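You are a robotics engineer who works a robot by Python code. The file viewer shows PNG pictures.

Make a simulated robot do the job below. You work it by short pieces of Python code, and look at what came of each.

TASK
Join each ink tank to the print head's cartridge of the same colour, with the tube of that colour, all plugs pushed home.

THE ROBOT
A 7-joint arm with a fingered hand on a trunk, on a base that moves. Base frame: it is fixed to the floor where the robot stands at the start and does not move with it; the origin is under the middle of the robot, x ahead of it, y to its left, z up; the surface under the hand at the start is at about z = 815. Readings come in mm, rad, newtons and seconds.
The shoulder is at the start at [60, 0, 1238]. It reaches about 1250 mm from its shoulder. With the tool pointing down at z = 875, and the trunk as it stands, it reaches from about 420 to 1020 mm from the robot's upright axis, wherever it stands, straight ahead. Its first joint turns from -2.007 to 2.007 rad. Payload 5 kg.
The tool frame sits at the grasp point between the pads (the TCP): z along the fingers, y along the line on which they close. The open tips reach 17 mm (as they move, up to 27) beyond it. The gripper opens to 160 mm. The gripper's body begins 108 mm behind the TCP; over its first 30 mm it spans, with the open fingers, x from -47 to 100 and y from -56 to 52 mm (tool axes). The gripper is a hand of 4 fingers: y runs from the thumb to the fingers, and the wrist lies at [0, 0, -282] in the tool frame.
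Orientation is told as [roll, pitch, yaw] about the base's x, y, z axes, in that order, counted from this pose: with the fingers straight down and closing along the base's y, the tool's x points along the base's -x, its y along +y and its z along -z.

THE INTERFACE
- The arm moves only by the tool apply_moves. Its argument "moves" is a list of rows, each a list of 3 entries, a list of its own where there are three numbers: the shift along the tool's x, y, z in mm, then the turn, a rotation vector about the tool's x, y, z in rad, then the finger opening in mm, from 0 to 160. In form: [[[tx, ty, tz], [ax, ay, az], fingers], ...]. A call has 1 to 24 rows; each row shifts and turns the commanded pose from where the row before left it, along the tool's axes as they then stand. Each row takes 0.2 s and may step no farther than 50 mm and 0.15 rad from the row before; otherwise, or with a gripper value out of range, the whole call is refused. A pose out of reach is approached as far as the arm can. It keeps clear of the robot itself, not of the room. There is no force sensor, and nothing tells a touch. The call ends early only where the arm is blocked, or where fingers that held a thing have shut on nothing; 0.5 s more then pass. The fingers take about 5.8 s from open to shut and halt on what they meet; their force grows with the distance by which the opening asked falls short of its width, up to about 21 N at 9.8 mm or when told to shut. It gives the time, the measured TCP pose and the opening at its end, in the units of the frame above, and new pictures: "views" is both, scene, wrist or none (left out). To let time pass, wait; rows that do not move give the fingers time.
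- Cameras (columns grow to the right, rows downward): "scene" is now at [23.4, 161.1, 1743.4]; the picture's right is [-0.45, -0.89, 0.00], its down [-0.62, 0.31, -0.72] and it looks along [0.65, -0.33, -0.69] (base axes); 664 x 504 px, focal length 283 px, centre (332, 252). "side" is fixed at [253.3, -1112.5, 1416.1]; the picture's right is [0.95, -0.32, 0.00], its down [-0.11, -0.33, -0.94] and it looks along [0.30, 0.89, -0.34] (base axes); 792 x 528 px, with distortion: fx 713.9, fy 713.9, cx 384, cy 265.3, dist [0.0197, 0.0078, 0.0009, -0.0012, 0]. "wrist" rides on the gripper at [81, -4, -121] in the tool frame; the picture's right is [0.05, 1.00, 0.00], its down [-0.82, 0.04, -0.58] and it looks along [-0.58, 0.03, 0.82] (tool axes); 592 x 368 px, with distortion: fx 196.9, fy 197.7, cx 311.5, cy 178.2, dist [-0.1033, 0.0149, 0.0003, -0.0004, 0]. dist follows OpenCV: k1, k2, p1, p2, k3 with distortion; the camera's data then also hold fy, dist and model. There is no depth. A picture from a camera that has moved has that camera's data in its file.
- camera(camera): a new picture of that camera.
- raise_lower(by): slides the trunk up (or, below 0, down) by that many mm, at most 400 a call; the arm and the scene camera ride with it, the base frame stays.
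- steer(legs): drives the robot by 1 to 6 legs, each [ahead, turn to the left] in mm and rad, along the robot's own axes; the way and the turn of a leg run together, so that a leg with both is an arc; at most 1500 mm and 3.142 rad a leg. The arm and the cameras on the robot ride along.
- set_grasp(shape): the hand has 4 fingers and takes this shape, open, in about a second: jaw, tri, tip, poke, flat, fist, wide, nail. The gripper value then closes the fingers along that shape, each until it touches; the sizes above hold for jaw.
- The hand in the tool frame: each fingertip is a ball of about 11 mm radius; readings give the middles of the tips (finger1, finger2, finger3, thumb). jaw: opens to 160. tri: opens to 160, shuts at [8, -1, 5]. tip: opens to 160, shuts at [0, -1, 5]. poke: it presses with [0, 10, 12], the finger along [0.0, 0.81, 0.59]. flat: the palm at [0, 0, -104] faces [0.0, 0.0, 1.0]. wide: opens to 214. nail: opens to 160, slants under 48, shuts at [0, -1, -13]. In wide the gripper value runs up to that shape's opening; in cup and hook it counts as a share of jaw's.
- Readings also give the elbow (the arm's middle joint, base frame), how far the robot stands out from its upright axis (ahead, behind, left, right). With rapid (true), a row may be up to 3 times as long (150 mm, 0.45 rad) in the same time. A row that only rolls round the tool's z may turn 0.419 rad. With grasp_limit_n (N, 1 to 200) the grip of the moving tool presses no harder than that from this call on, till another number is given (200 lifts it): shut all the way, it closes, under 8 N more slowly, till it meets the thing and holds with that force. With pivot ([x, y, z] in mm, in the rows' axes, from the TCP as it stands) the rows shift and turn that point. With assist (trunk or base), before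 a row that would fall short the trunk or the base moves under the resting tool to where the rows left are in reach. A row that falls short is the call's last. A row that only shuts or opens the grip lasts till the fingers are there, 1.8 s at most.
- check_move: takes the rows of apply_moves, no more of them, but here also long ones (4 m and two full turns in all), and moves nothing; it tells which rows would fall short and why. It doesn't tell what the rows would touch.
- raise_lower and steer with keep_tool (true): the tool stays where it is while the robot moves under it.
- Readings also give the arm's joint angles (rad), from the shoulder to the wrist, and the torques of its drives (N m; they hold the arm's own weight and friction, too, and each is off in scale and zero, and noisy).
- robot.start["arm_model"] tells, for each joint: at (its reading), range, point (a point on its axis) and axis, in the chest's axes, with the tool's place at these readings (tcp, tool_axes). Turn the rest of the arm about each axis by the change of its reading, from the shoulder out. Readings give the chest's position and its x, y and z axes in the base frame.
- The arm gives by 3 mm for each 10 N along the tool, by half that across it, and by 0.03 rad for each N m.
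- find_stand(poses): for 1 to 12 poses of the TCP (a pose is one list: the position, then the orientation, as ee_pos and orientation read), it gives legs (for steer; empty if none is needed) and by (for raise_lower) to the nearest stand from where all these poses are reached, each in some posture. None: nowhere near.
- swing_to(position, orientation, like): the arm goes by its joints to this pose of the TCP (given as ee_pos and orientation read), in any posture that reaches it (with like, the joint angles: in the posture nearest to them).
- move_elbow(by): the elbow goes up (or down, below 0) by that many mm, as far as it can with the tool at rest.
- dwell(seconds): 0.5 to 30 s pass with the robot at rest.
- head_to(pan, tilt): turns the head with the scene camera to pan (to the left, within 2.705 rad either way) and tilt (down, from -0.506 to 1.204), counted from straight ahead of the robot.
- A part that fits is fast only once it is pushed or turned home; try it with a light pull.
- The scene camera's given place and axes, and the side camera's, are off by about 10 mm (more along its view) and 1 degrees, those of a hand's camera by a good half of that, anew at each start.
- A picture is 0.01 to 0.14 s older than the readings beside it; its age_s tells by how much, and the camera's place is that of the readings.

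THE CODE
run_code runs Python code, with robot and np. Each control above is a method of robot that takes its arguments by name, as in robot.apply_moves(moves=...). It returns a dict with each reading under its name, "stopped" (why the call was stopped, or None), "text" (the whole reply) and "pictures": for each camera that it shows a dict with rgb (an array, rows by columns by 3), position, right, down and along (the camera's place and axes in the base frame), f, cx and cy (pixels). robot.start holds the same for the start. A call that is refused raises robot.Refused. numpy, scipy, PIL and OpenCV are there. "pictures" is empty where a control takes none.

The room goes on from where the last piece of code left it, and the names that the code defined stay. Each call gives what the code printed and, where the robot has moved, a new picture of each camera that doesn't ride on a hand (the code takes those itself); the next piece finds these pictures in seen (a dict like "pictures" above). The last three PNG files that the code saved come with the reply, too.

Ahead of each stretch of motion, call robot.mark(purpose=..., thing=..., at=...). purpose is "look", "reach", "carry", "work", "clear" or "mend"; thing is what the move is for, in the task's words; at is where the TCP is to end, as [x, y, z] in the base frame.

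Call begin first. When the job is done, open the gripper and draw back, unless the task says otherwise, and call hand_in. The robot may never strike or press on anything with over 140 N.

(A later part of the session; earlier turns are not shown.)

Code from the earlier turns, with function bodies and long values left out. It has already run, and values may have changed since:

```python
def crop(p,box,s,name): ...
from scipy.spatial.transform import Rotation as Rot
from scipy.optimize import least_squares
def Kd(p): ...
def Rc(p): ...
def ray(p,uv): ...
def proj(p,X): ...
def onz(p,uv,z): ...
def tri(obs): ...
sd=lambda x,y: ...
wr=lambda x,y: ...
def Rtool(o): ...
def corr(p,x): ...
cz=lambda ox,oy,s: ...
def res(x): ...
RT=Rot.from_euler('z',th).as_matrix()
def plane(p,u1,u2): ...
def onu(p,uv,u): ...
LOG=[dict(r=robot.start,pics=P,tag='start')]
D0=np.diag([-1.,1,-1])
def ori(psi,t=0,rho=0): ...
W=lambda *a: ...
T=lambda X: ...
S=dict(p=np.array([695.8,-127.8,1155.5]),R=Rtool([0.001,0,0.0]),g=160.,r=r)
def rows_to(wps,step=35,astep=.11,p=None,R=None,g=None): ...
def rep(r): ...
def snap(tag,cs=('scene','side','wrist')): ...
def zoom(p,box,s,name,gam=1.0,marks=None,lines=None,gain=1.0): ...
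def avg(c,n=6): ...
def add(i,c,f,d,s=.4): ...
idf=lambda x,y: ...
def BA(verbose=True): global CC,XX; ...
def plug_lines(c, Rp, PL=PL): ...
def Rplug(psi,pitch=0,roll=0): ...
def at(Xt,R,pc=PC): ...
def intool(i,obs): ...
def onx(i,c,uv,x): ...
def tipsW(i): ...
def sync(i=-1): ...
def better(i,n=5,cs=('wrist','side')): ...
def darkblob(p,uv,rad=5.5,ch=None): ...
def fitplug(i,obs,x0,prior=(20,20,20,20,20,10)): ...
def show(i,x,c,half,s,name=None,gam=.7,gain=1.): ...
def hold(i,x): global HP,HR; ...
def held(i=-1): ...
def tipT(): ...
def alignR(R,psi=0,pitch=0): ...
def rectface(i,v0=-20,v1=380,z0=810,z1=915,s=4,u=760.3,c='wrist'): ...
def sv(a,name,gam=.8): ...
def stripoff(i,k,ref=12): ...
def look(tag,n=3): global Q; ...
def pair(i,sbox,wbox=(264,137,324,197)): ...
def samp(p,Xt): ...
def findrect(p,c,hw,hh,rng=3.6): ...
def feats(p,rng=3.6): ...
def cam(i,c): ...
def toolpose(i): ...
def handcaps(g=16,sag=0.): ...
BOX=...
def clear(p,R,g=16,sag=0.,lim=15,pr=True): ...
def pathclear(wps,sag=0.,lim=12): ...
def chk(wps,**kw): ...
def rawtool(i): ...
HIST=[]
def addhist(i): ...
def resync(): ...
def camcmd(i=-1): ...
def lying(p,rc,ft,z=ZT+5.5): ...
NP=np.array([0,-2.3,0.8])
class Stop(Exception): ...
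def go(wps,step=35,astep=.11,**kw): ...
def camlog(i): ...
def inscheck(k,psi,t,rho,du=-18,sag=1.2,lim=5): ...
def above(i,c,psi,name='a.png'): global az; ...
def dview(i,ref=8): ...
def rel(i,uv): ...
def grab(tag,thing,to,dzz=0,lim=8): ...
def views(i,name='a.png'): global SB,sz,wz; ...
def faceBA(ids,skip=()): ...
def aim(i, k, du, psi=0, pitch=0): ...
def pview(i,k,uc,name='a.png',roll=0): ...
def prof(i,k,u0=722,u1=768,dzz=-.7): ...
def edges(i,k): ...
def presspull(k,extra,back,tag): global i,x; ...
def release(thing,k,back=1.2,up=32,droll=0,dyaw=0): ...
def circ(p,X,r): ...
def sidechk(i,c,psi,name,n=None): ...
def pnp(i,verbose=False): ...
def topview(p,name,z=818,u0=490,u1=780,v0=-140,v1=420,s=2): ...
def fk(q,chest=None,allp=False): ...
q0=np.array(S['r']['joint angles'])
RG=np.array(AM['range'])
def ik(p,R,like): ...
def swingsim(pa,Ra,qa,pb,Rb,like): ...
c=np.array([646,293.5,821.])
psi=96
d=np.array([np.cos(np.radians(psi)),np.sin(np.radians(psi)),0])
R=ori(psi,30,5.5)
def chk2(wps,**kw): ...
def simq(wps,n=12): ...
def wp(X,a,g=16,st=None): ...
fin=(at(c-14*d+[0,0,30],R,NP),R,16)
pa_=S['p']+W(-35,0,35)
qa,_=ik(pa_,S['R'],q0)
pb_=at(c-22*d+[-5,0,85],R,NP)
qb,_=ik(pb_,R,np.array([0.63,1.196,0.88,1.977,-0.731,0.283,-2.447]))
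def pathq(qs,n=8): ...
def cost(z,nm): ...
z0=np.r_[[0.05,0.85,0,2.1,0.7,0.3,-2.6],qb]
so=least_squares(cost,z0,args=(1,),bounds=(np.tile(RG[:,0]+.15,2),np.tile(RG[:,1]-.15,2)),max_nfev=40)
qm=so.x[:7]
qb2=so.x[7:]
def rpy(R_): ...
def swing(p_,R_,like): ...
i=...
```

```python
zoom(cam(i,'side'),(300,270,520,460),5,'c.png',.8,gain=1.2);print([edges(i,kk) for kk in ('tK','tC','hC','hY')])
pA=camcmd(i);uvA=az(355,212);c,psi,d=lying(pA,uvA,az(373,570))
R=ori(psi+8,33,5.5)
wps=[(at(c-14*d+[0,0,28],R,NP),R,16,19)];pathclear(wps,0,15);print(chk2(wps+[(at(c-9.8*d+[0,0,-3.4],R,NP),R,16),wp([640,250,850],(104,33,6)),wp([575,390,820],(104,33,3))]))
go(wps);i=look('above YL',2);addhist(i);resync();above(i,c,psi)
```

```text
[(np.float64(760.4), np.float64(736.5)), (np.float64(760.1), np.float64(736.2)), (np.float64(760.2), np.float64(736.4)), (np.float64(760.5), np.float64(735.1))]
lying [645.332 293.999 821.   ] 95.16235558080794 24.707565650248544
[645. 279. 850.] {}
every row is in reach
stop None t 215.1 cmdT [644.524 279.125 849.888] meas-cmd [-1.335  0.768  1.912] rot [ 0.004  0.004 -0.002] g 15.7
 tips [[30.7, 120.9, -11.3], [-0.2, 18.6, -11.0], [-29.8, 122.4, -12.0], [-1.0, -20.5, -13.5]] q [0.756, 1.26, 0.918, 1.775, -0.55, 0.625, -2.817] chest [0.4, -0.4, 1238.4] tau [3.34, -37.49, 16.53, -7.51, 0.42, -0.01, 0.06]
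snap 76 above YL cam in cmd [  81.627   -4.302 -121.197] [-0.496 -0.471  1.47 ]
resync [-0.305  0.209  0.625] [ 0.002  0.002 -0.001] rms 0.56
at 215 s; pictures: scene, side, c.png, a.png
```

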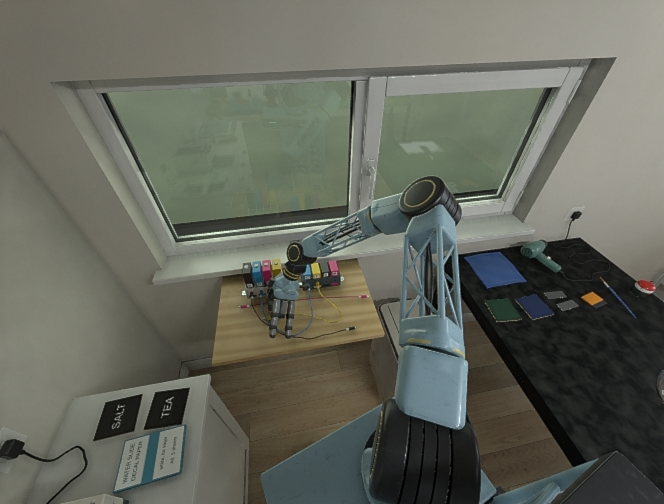

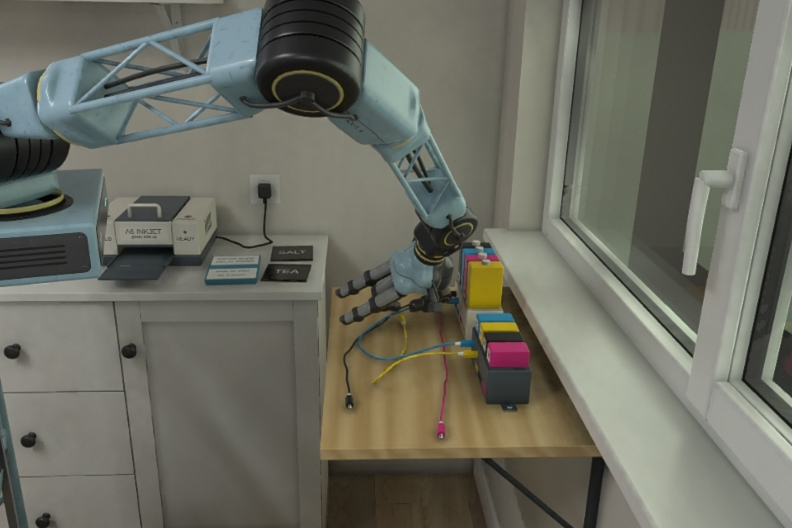

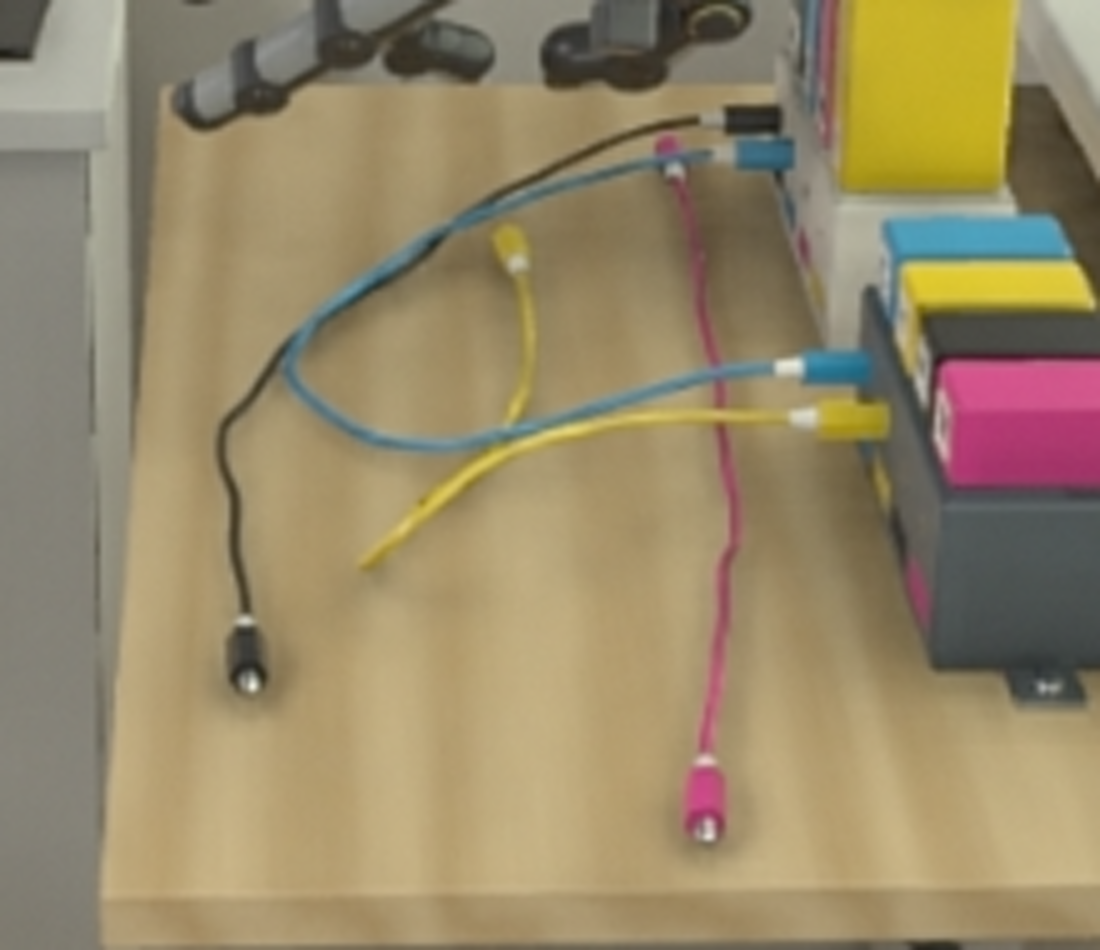

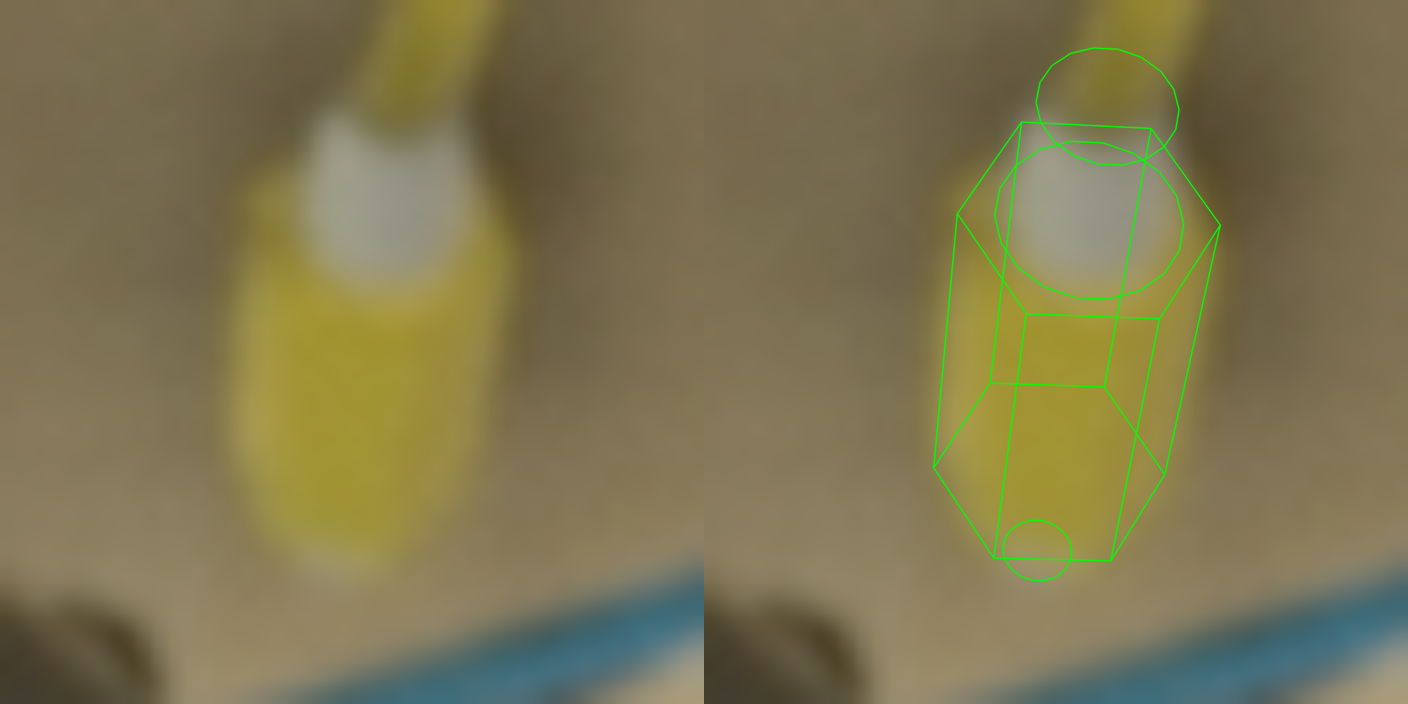

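```python
pA=camcmd(i);uvA=az(381,218);c,psi,d=lying(pA,uvA,az(340,556))
R=ori(psi+8,33,5.5)
wps=[(at(c-13*d+[0,0,9],R,NP),R,16,11),(at(c-9.8*d+[0,0,-2.6],R,NP),R,16,5)]
go(wps);i=look('down YL',2);dview(i,47)
zoom(LOG[i]['pics']['wrist'],(0,0,592,368),2,'b.png',.8,gain=1.2);
```

```text
lying [645.709 293.843 821.   ] 94.56962281913464 23.80343036981967
stop None t 216.5 cmdT [644.412 283.165 819.288] meas-cmd [ 0.429  0.016 -0.688] rot [ 0.002  0.003 -0.002] g 15.7
 tips [[30.7, 120.9, -11.3], [-0.2, 18.6, -11.0], [-29.8, 122.4, -12.0], [-1.0, -20.5, -13.5]] q [0.752, 1.319, 0.918, 1.758, -0.627, 0.607, -2.773] chest [0.0, -0.2, 1237.8] tau [2.92, -38.01, 17.27, -5.63, 0.4, -0.23, 0.24]
snap 77 down YL cam in cmd [  82.303   -4.672 -120.84 ] [-0.496 -0.469  1.47 ]
at 216 s; pictures: scene, side, a.png, b.png
```

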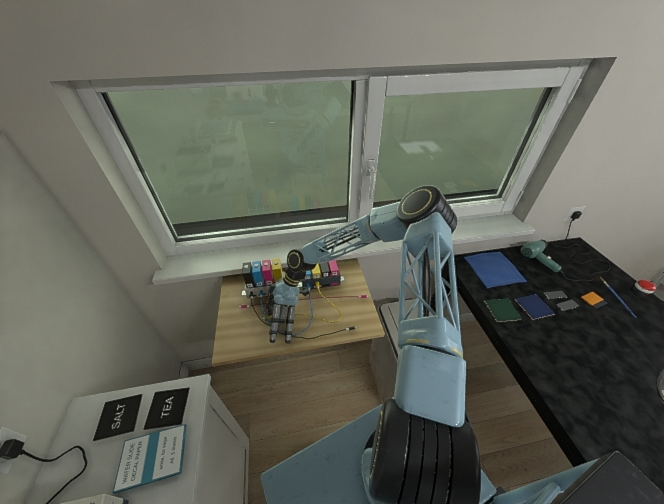

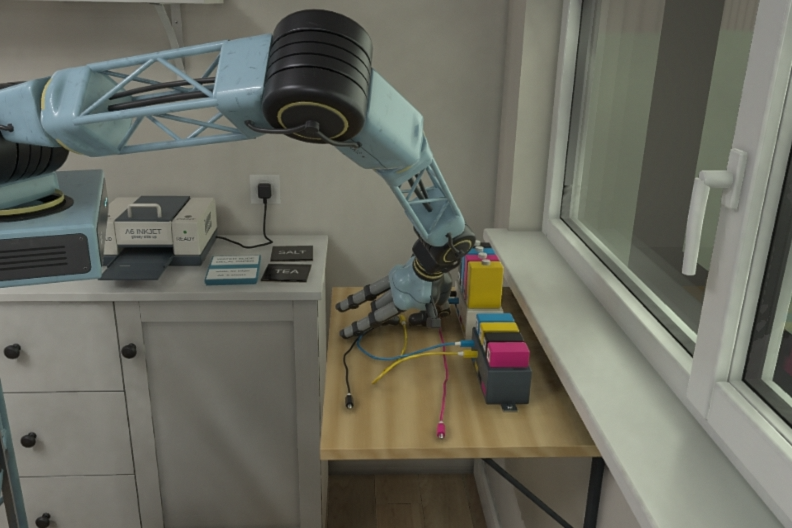

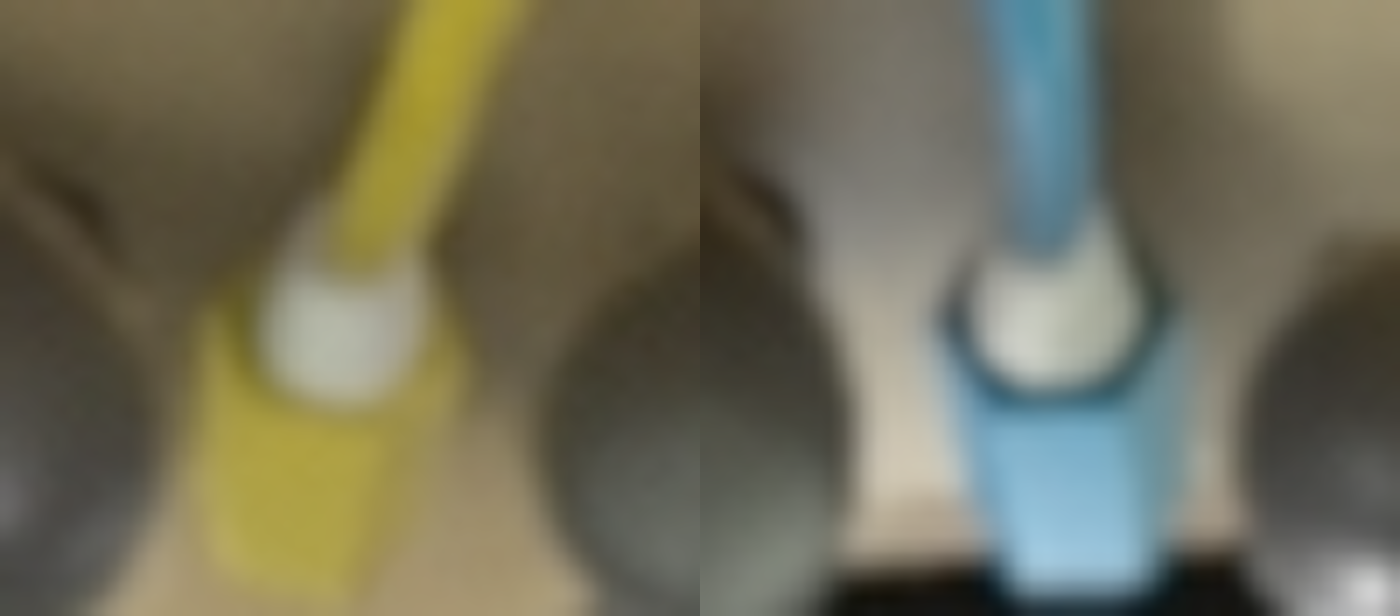

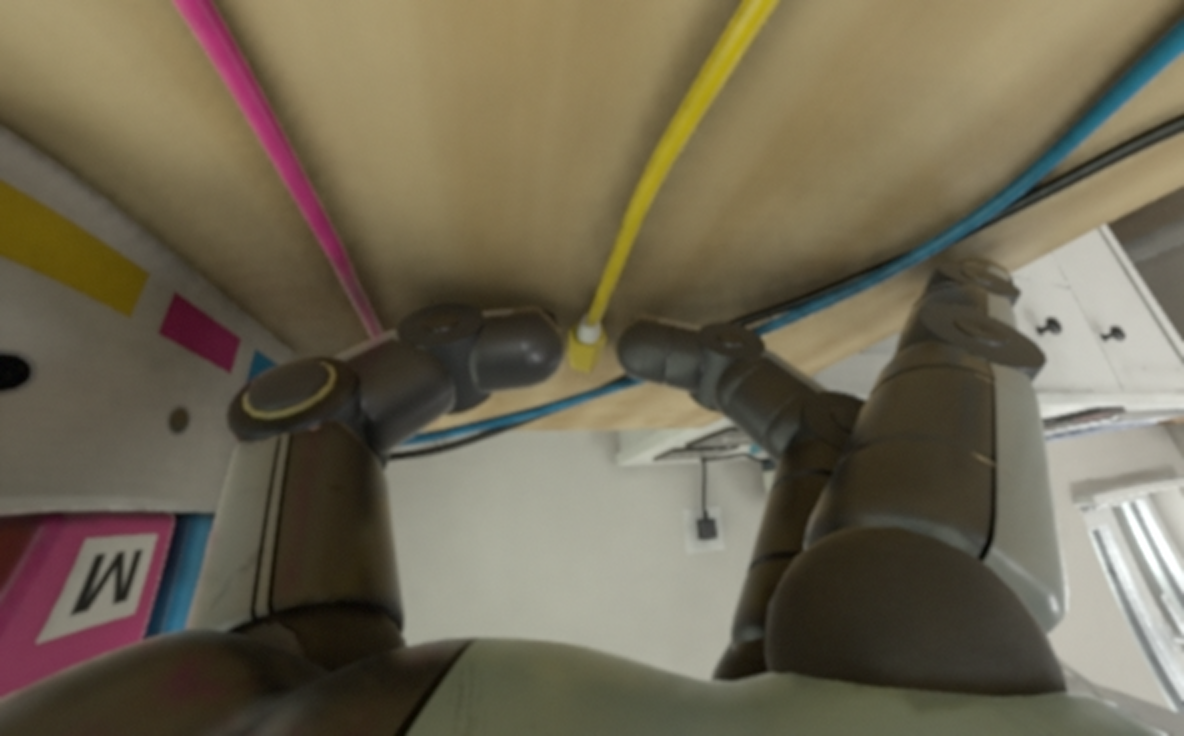

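```python
p=S['p']+[0,0,-.2]
go([(p,None,0),(p,None,0),(p,None,0)][1:],grasp_limit_n=8)
j1=look('shutYL',2)
print(S['r']['gripper_width'])
if 2.5<S['r']['gripper_width']<7:
    robot.mark(purpose='carry',thing='yellow tube far plug',at=list(W(575,390,820)))
    go([(p+W(-6*d+[0,0,4]),None,0,4),(p+W(-22*d+[0,0,12]),None,0,7),(p+W(-28*d+[-3,0,28]),None,0,9)])
j2=look('liftYL',2);dview(j1,j2)
zoom(LOG[j2]['pics']['wrist'],(0,0,592,368),2,'b.png',.8,gain=1.2);
```

```text
stop None t 218.2 cmdT [644.412 283.165 819.088] meas-cmd [1.001 1.638 1.212] rot [-0.004  0.009  0.002] g 5.1
 tips [[30.0, 116.7, -8.4], [-0.1, 11.9, -12.1], [-30.4, 108.1, -0.6], [0.1, -17.4, -14.1]] q [0.747, 1.316, 0.915, 1.754, -0.623, 0.614, -2.768] chest [-0.2, -0.0, 1237.9] tau [1.91, -37.59, 15.92, -7.43, 0.26, -1.02, -0.03]
snap 78 shutYL cam in cmd [  80.473   -4.981 -123.041] [-0.495 -0.46   1.475]
5.1
stop None t 220.0 cmdT [643.643 255.254 847.088] meas-cmd [-0.263  1.274 -0.188] rot [ 0.    -0.003 -0.001] g 5.1
 tips [[29.3, 96.8, 3.4], [-0.1, 11.9, -12.1], [-30.3, 93.9, 4.2], [0.1, -17.4, -14.1]] q [0.834, 1.306, 0.983, 1.798, -0.691, 0.66, -2.731] chest [-0.1, -0.2, 1237.4] tau [3.58, -37.63, 16.87, -6.55, 0.66, -0.19, 0.21]
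snap 79 liftYL cam in cmd [  81.044   -3.913 -121.014] [-0.486 -0.466  1.466]
at 220 s; pictures: scene, side, a.png, b.png
```

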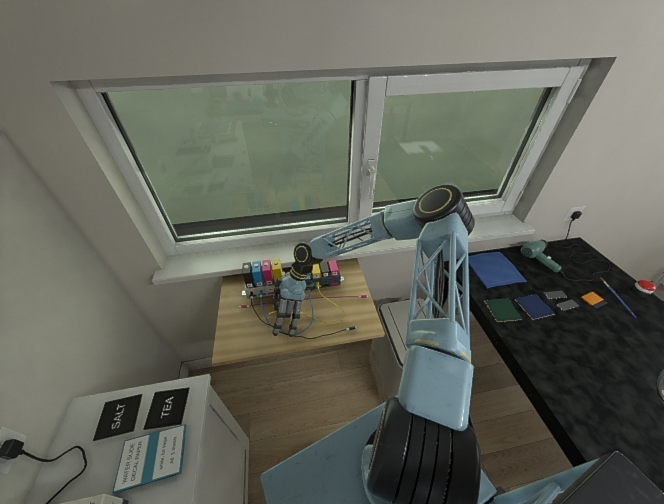

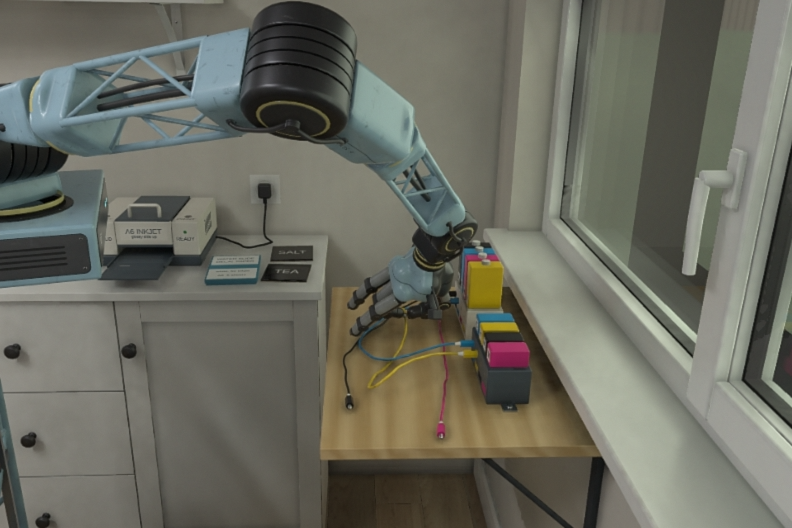

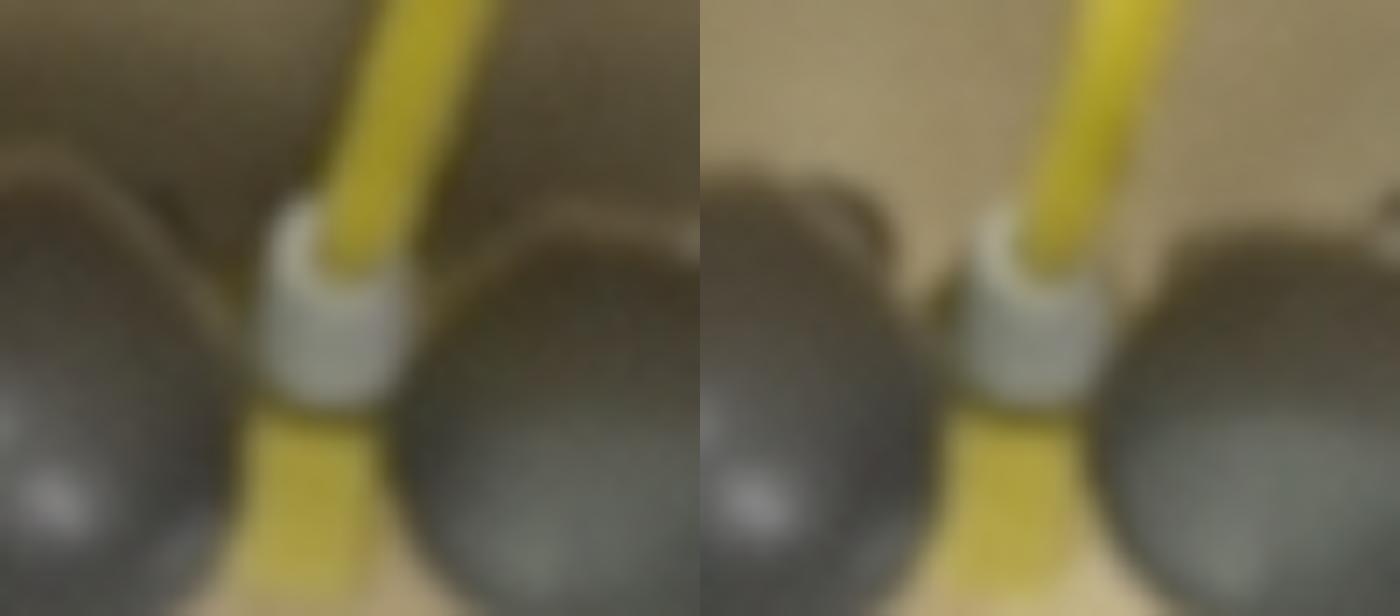

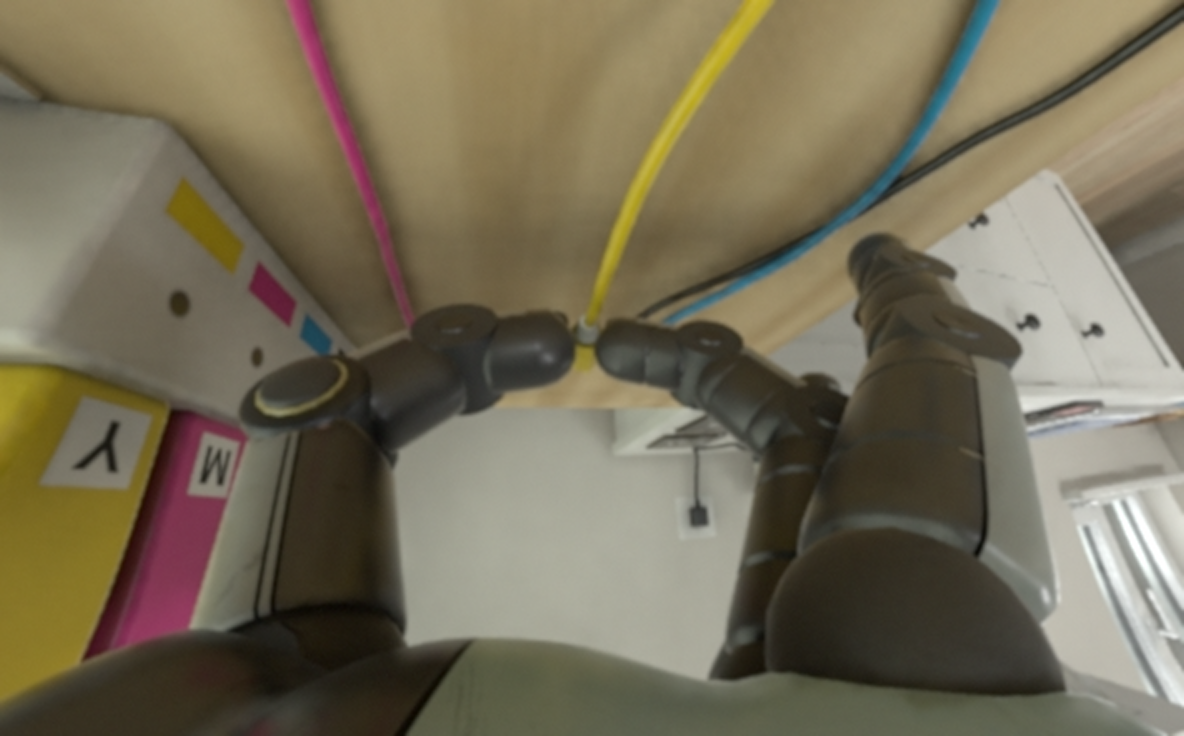

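```python
wps=[wp([625,280,868],(103,33,6),0,14),wp([572,365,860],(103,33,5.5),0,20),wp([565,383,835],(103,33,5.5),0,12),wp([565,385,818.8],(103,33,5.5),0,5.5)]
pathclear(wps,1.35,12);print(chk2(wps))
robot.mark(purpose='carry',thing='yellow tube far plug',at=list(wps[-1][0]))
go(wps,grasp_limit_n=11)
i=look('parkYL',2);addhist(i);dview(i,j2)
zoom(cam(i,'side'),(300,250,520,460),5,'c.png',.8,gain=1.2)
zoom(LOG[i]['pics']['wrist'],(0,0,592,368),2,'b.png',.8,gain=1.2);
```

```text
[623. 279. 869.] {'table:f10': 11.2}
[570. 364. 861.] {}
[563. 382. 836.] {}
[563. 384. 820.] {'table:th0': 2.1, 'table:th1': 2.5, 'table:f20': 4.9, 'table:f10': 7.9, 'table:f11': 8.0}
every row is in reach
stop None t 223.5 cmdT [562.93  384.075 819.688] meas-cmd [0.485 2.26  0.612] rot [ 0.    -0.    -0.001] g 3.4
 tips [[30.2, 95.1, 4.2], [-0.1, 11.9, -12.1], [-30.3, 93.9, 4.2], [0.3, -17.7, -12.7]] q [0.59, 1.276, 0.892, 1.894, -0.74, 0.419, -2.503] chest [-0.1, -0.2, 1237.5] tau [4.32, -36.76, 16.27, -5.65, 0.33, -0.39, 0.3]
snap 80 parkYL cam in cmd [  81.052   -4.185 -121.29 ] [-0.488 -0.466  1.466]
at 223 s; pictures: scene, side, a.png, c.png, b.png
```

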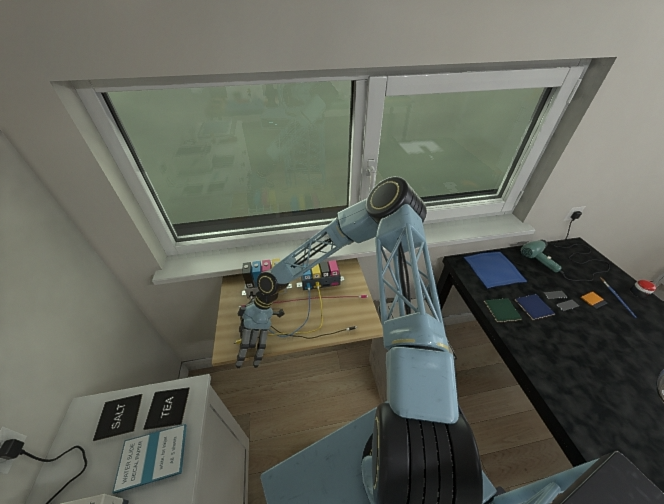

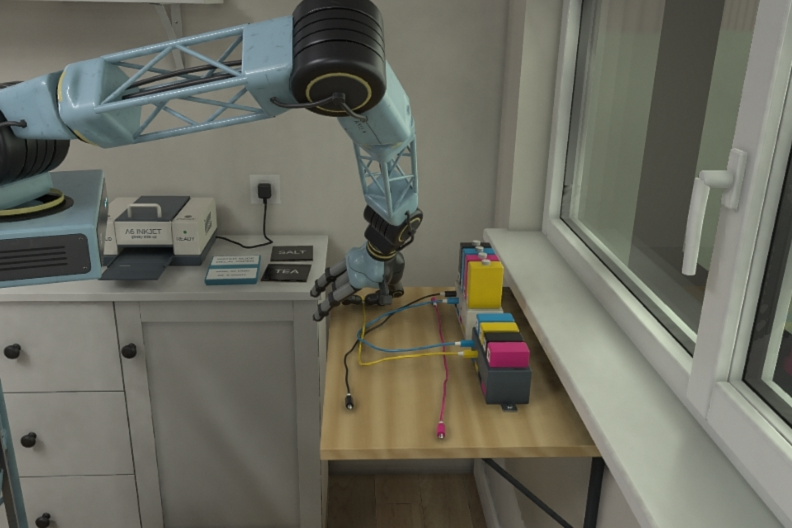

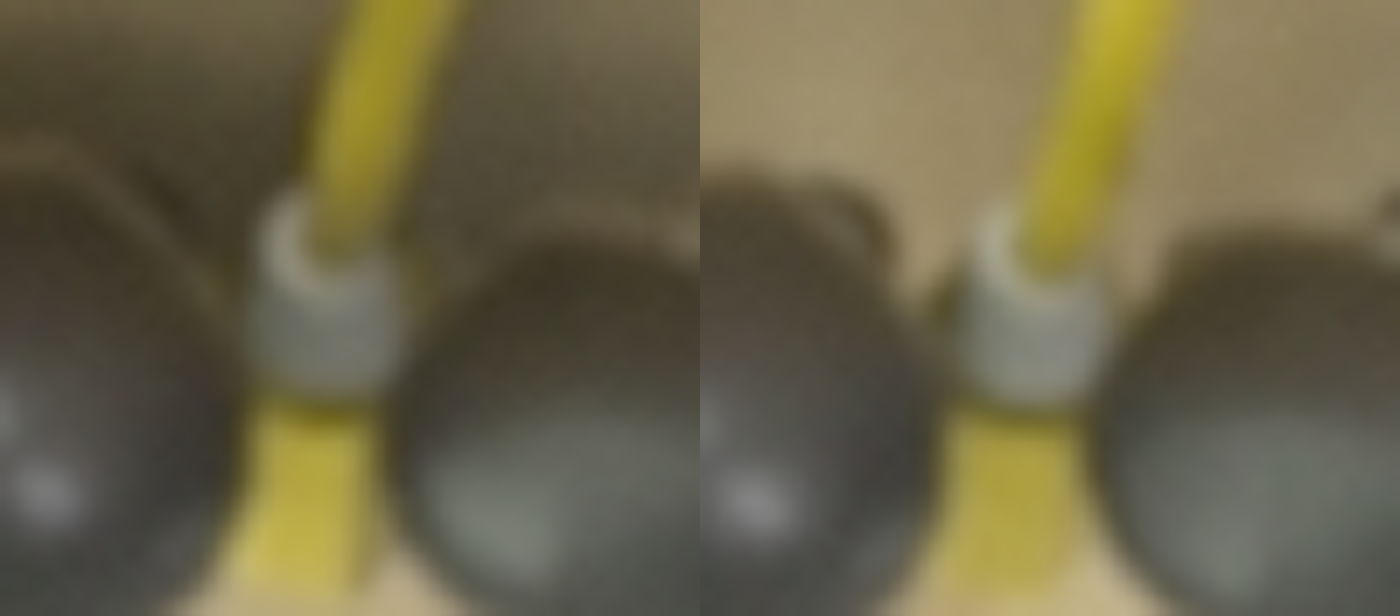

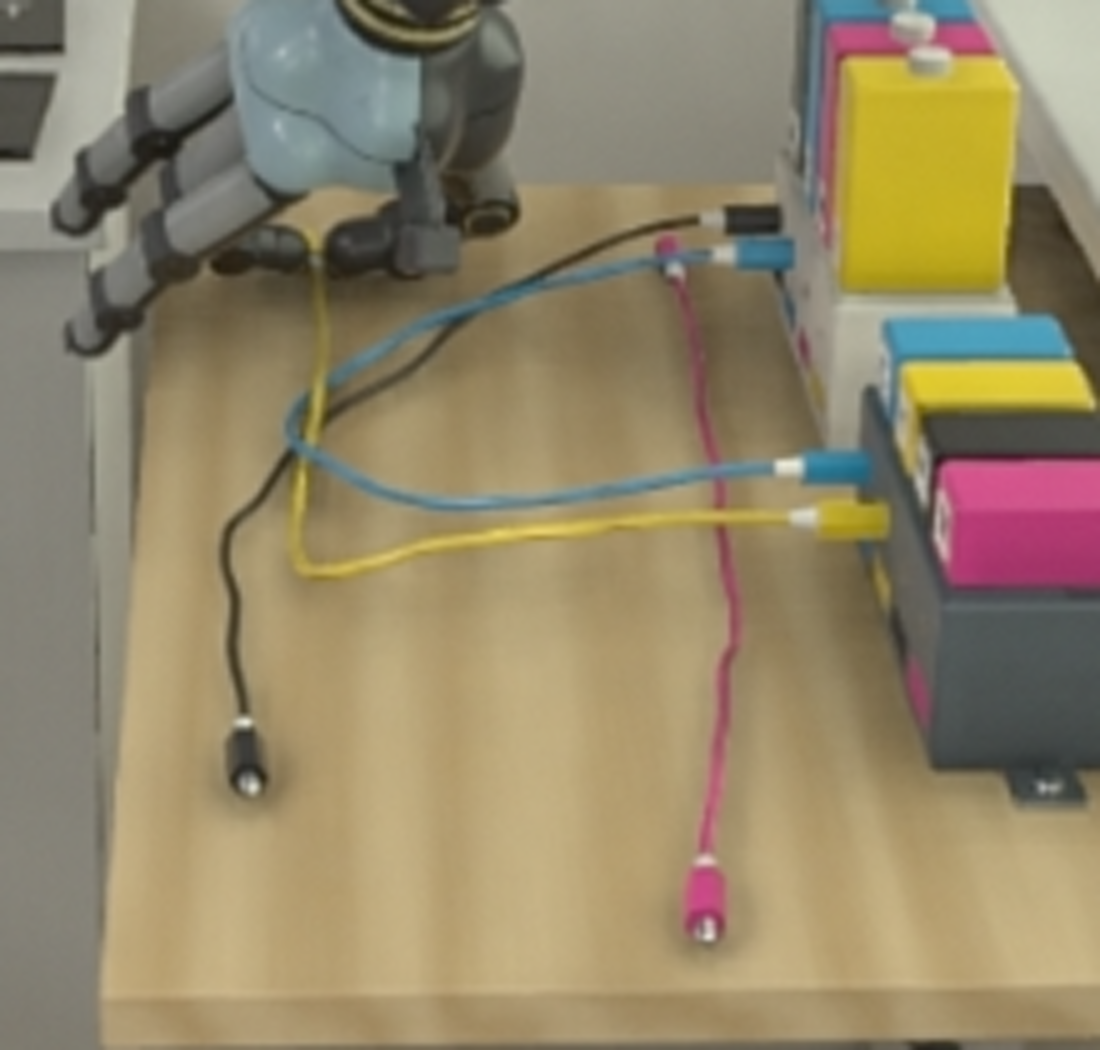

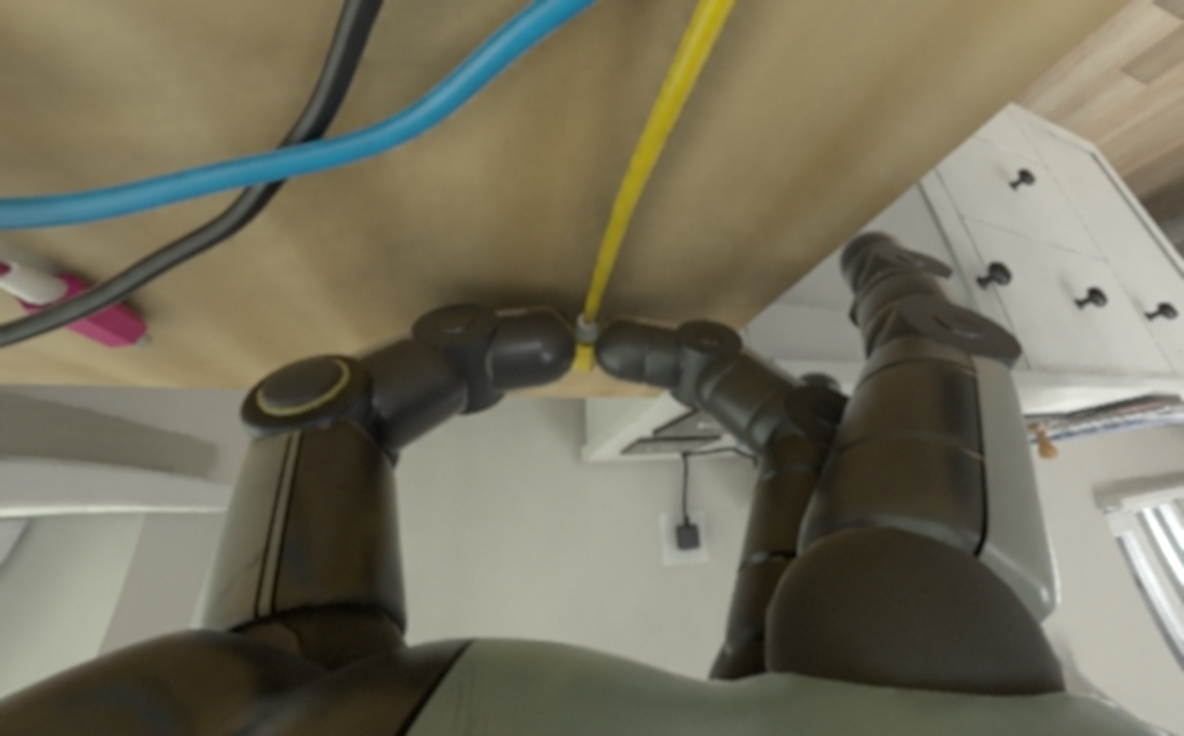

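```python
p=S['p'].copy()
robot.mark(purpose='clear',thing='yellow tube far plug',at=list(p+[0,0,35]))
go([(p+[0,0,-.6],None,16),(p+[0,0,.4],None,16,.25),(p+W(0,-5,35),None,16,10)],grasp_limit_n=200)
i=look('relYL',1);addhist(i);zoom(LOG[i]['pics']['wrist'],(0,0,592,368),2,'b.png',.8,gain=1.2)
ps=cam(i,'side');zoom(ps,(300,250,520,460),5,'c.png',.8,gain=1.2)
sq=cz(300,250,5);print(T(onz(ps,sq(243,722),824)),T(onz(ps,sq(250,779),821)))
c=np.array([541.4,-14.5,821.]);psi=-85;d=np.array([np.cos(np.radians(psi)),np.sin(np.radians(psi)),0]);R=ori(psi,33,5.5)
wps=[wp([580,330,900],(75,38,5)),wp([610,200,915],(5,42,5)),wp([575,60,900],(-55,38,5)),(at(c-14*d+[0,0,30],R,NP),R,16,20)]
pathclear(wps,0,25);print(chk2(wps));simq(wps)
```

```text
stop None t 226.5 cmdT [562.93  379.075 854.688] meas-cmd [ 0.688 -1.008 -0.388] rot [ 0.    -0.    -0.001] g 16.1
 tips [[29.6, 123.7, -15.4], [0.6, 19.1, -11.8], [-30.8, 119.9, -10.8], [0.3, -21.2, -12.7]] q [0.623, 1.229, 0.934, 1.923, -0.719, 0.452, -2.494] chest [-0.1, -0.2, 1237.4] tau [2.87, -36.47, 17.16, -7.0, 0.56, -0.3, 0.22]
snap 81 relYL cam in cmd [  81.989   -4.852 -121.615] [-0.488 -0.468  1.466]
[540.186   3.557 824.   ] [542.55  -26.015 821.   ]
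[578. 330. 901.] {}
[609. 202. 916.] {}
[577.  62. 901.] {}
[542.   0. 852.] {}
every row is in reach
    [ 0.68  1.    0.79  2.17 -0.47 -0.02 -2.32] 0.0
    [ 0.29  0.77  0.42  2.44  0.4  -0.84 -1.83] 0.0
    [ 0.09  0.75  0.25  2.34  1.33 -0.81 -1.59] 0.0
    [ 0.12  0.83  0.14  2.25  1.67 -0.69 -1.49] 0.0
at 227 s; pictures: scene, side, b.png, c.png
```

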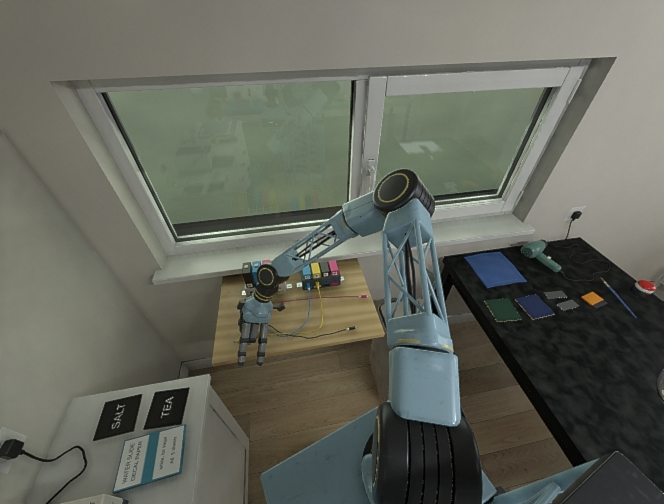

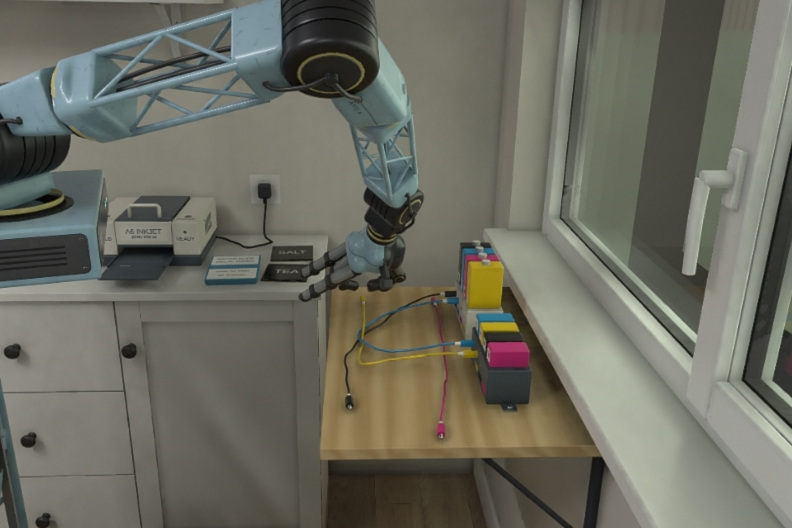

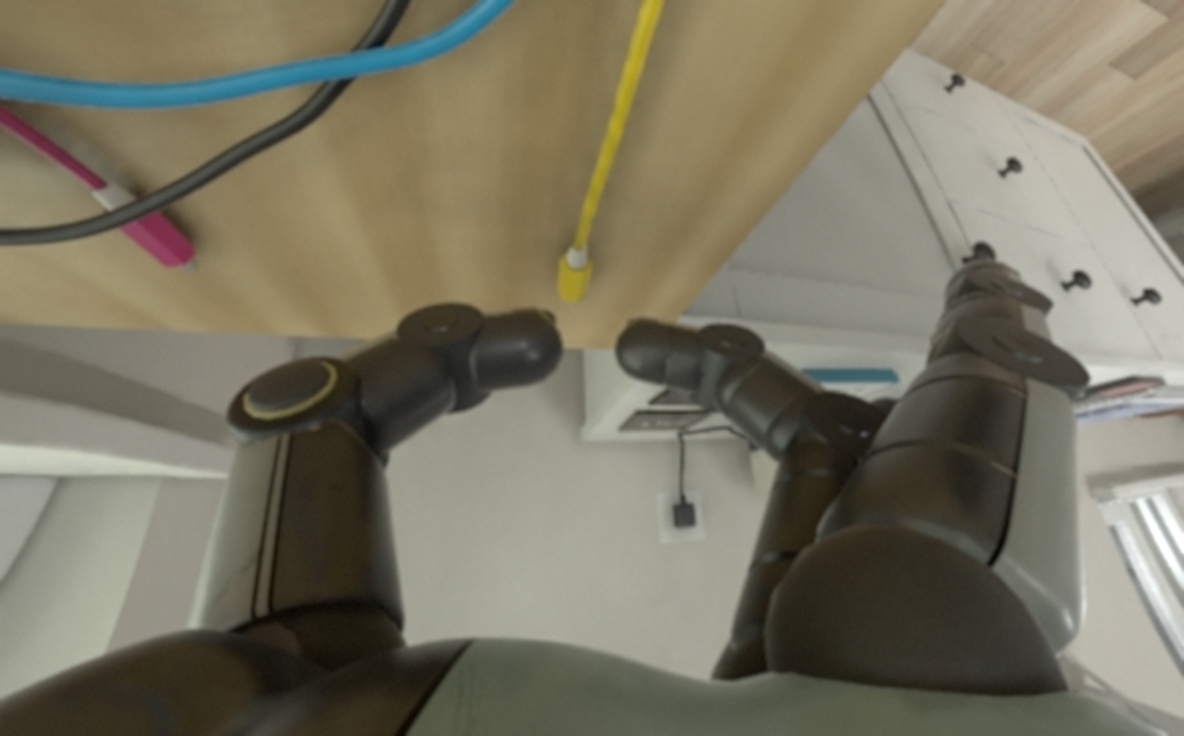

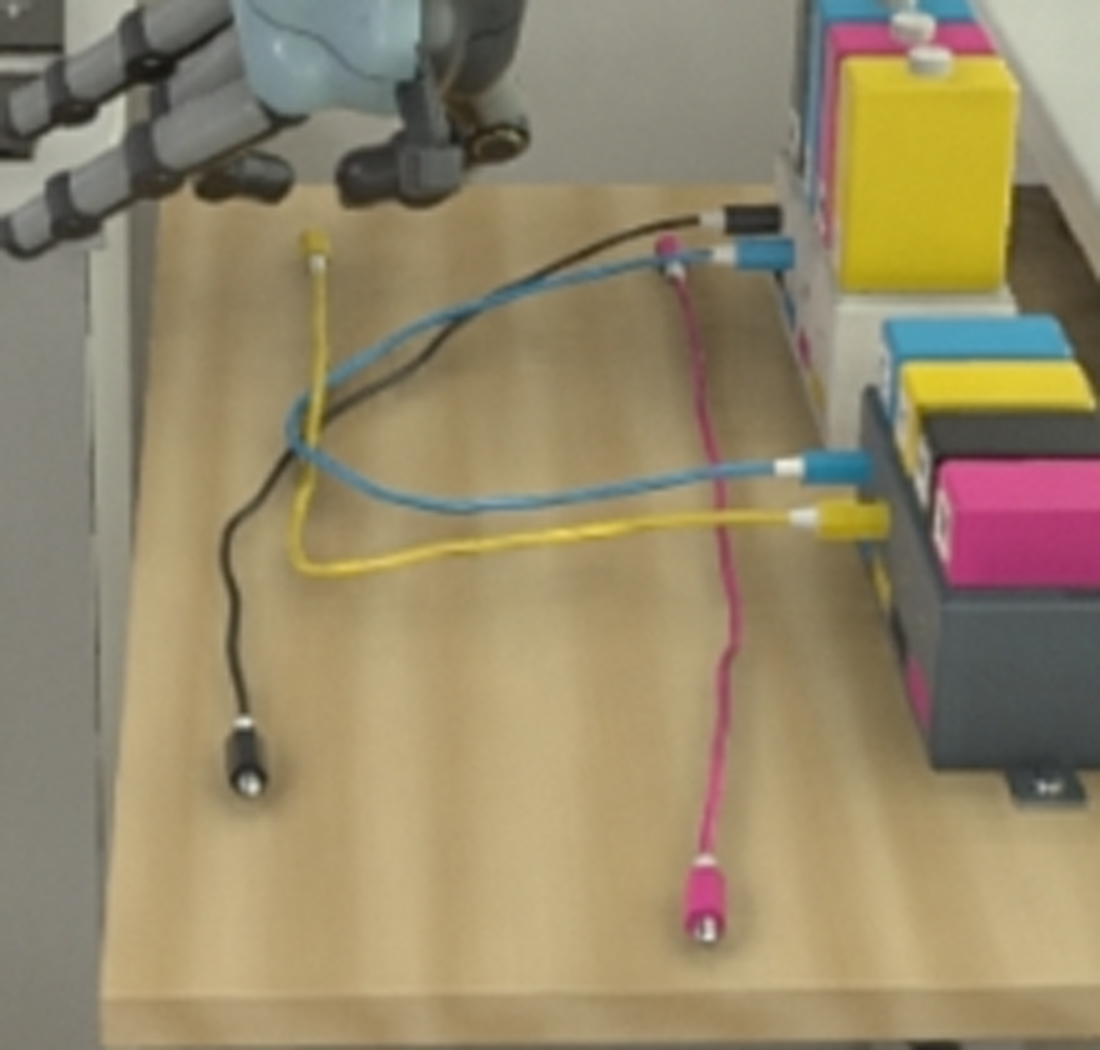

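```python
R=ori(psi,32,5.5)
wps=[wp([580,330,900],(75,38,5)),wp([610,200,915],(5,42,5)),wp([575,60,900],(-55,38,5)),(at(c-14*d+[0,0,30],R,NP),R,16,20)]
robot.mark(purpose='reach',thing='black tube plug',at=list(at(c-9.8*d+[0,0,-3.4],R,NP)))
go(wps,astep=.13);i=look('above KR',3);addhist(i);resync();above(i,c,psi)
```

```text
stop None t 233.1 cmdT [542.359   0.063 851.896] meas-cmd [-1.009  1.432 -0.796] rot [-0.002 -0.001 -0.001] g 16.1
 tips [[29.6, 123.7, -15.4], [0.6, 19.1, -11.8], [-30.4, 124.6, -15.0], [0.3, -21.2, -12.7]] q [0.386, 0.888, 0.433, 2.257, 1.562, -0.897, -1.471] chest [0.5, 0.1, 1238.5] tau [4.17, -33.3, 4.18, -7.81, -0.28, -0.96, 0.33]
snap 82 above KR cam in cmd [  83.003   -4.611 -121.932] [-0.494 -0.467  1.466]
resync [-0.135  0.404 -0.11 ] [-0.    -0.001 -0.001] rms 0.65
at 233 s; pictures: scene, side, a.png
```

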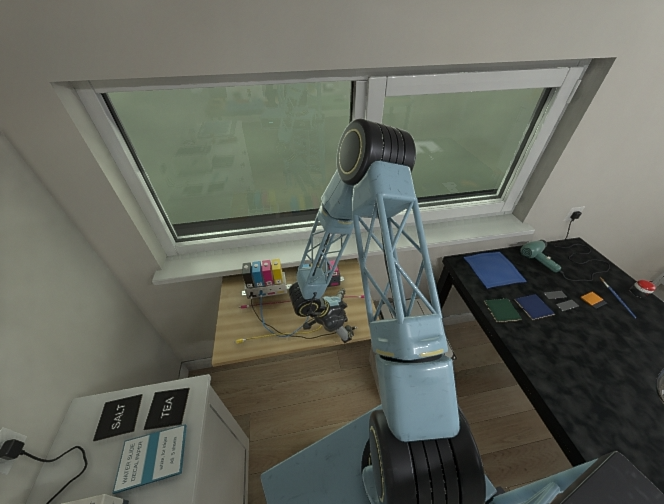

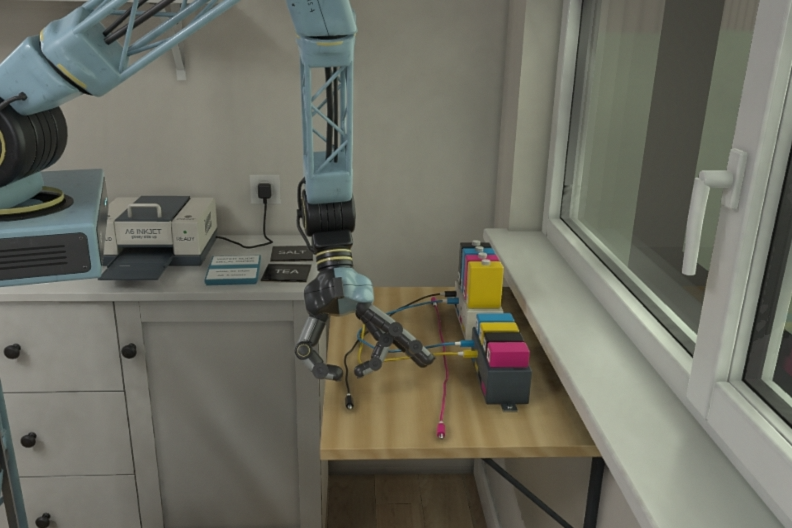

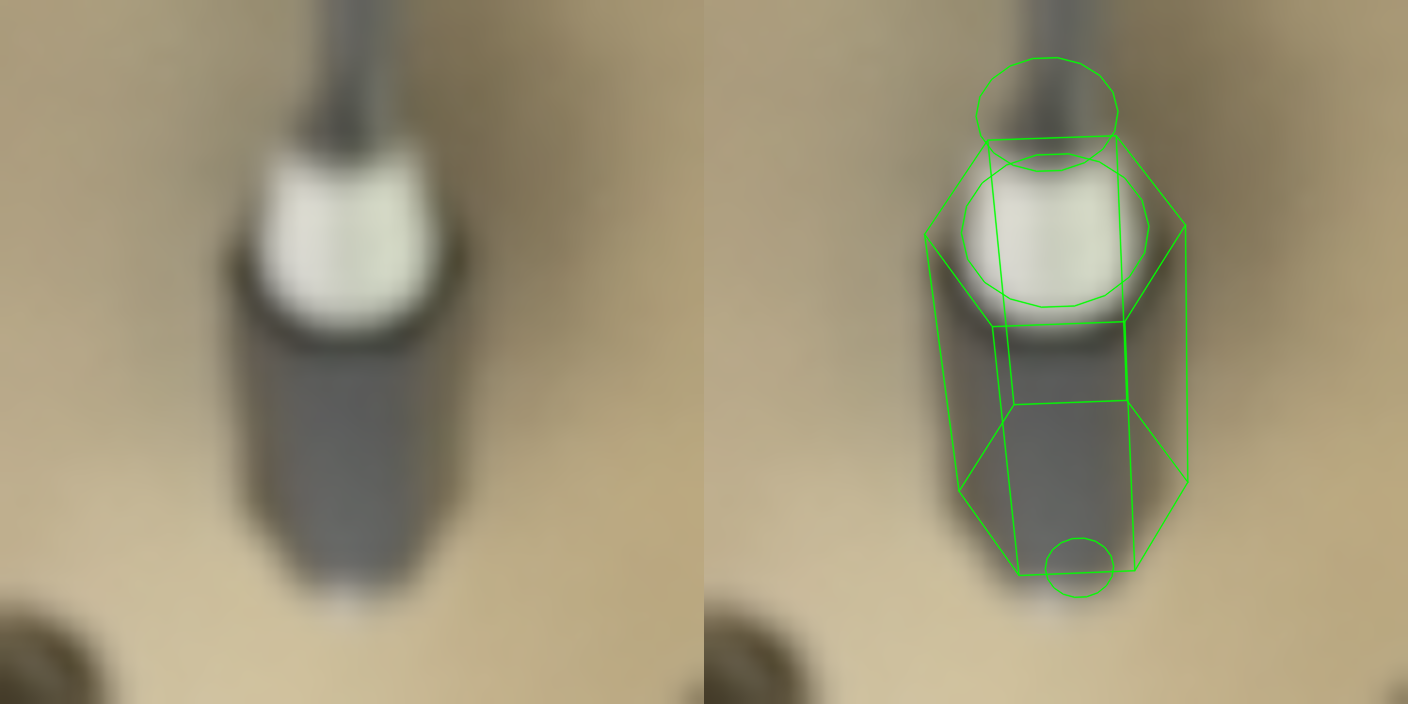

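```python
BOX.pop('kR',None)
pA=camcmd(i);uvA=az(347,255);c,psi,d=lying(pA,uvA,az(352,596))
R=ori(psi+1,32,5.5)
wps=[(at(c-10*d+[0,0,10],R,NP),R,16,12),(at(c-9.8*d+[0,0,-2.4],R,NP),R,16,5)];pathclear(wps,0,6)
go(wps);i=look('down KR',2);dview(i,47)
```

```text
lying [540.822 -16.87  821.   ] -87.26012356656143 24.447863648846397
[543.  -6. 832.] {}
[543.  -7. 819.] {'table:th0': 1.5, 'table:f10': 1.8, 'table:th1': 2.5, 'table:f20': 5.4}
stop None t 234.4 cmdT [542.545  -6.513 819.496] meas-cmd [-0.073 -0.203  1.504] rot [-0.002  0.001  0.002] g 16.2
 tips [[29.6, 123.7, -15.4], [0.6, 19.1, -11.8], [-30.4, 124.6, -15.0], [0.0, -20.2, -14.4]] q [0.379, 0.956, 0.4, 2.225, 1.518, -0.892, -1.426] chest [0.6, -0.3, 1238.5] tau [2.74, -34.29, 5.55, -5.67, -0.38, -0.89, 0.2]
snap 83 down KR cam in cmd [  80.148   -3.667 -120.041] [-0.493 -0.47   1.463]
at 234 s; pictures: scene, side, a.png
```

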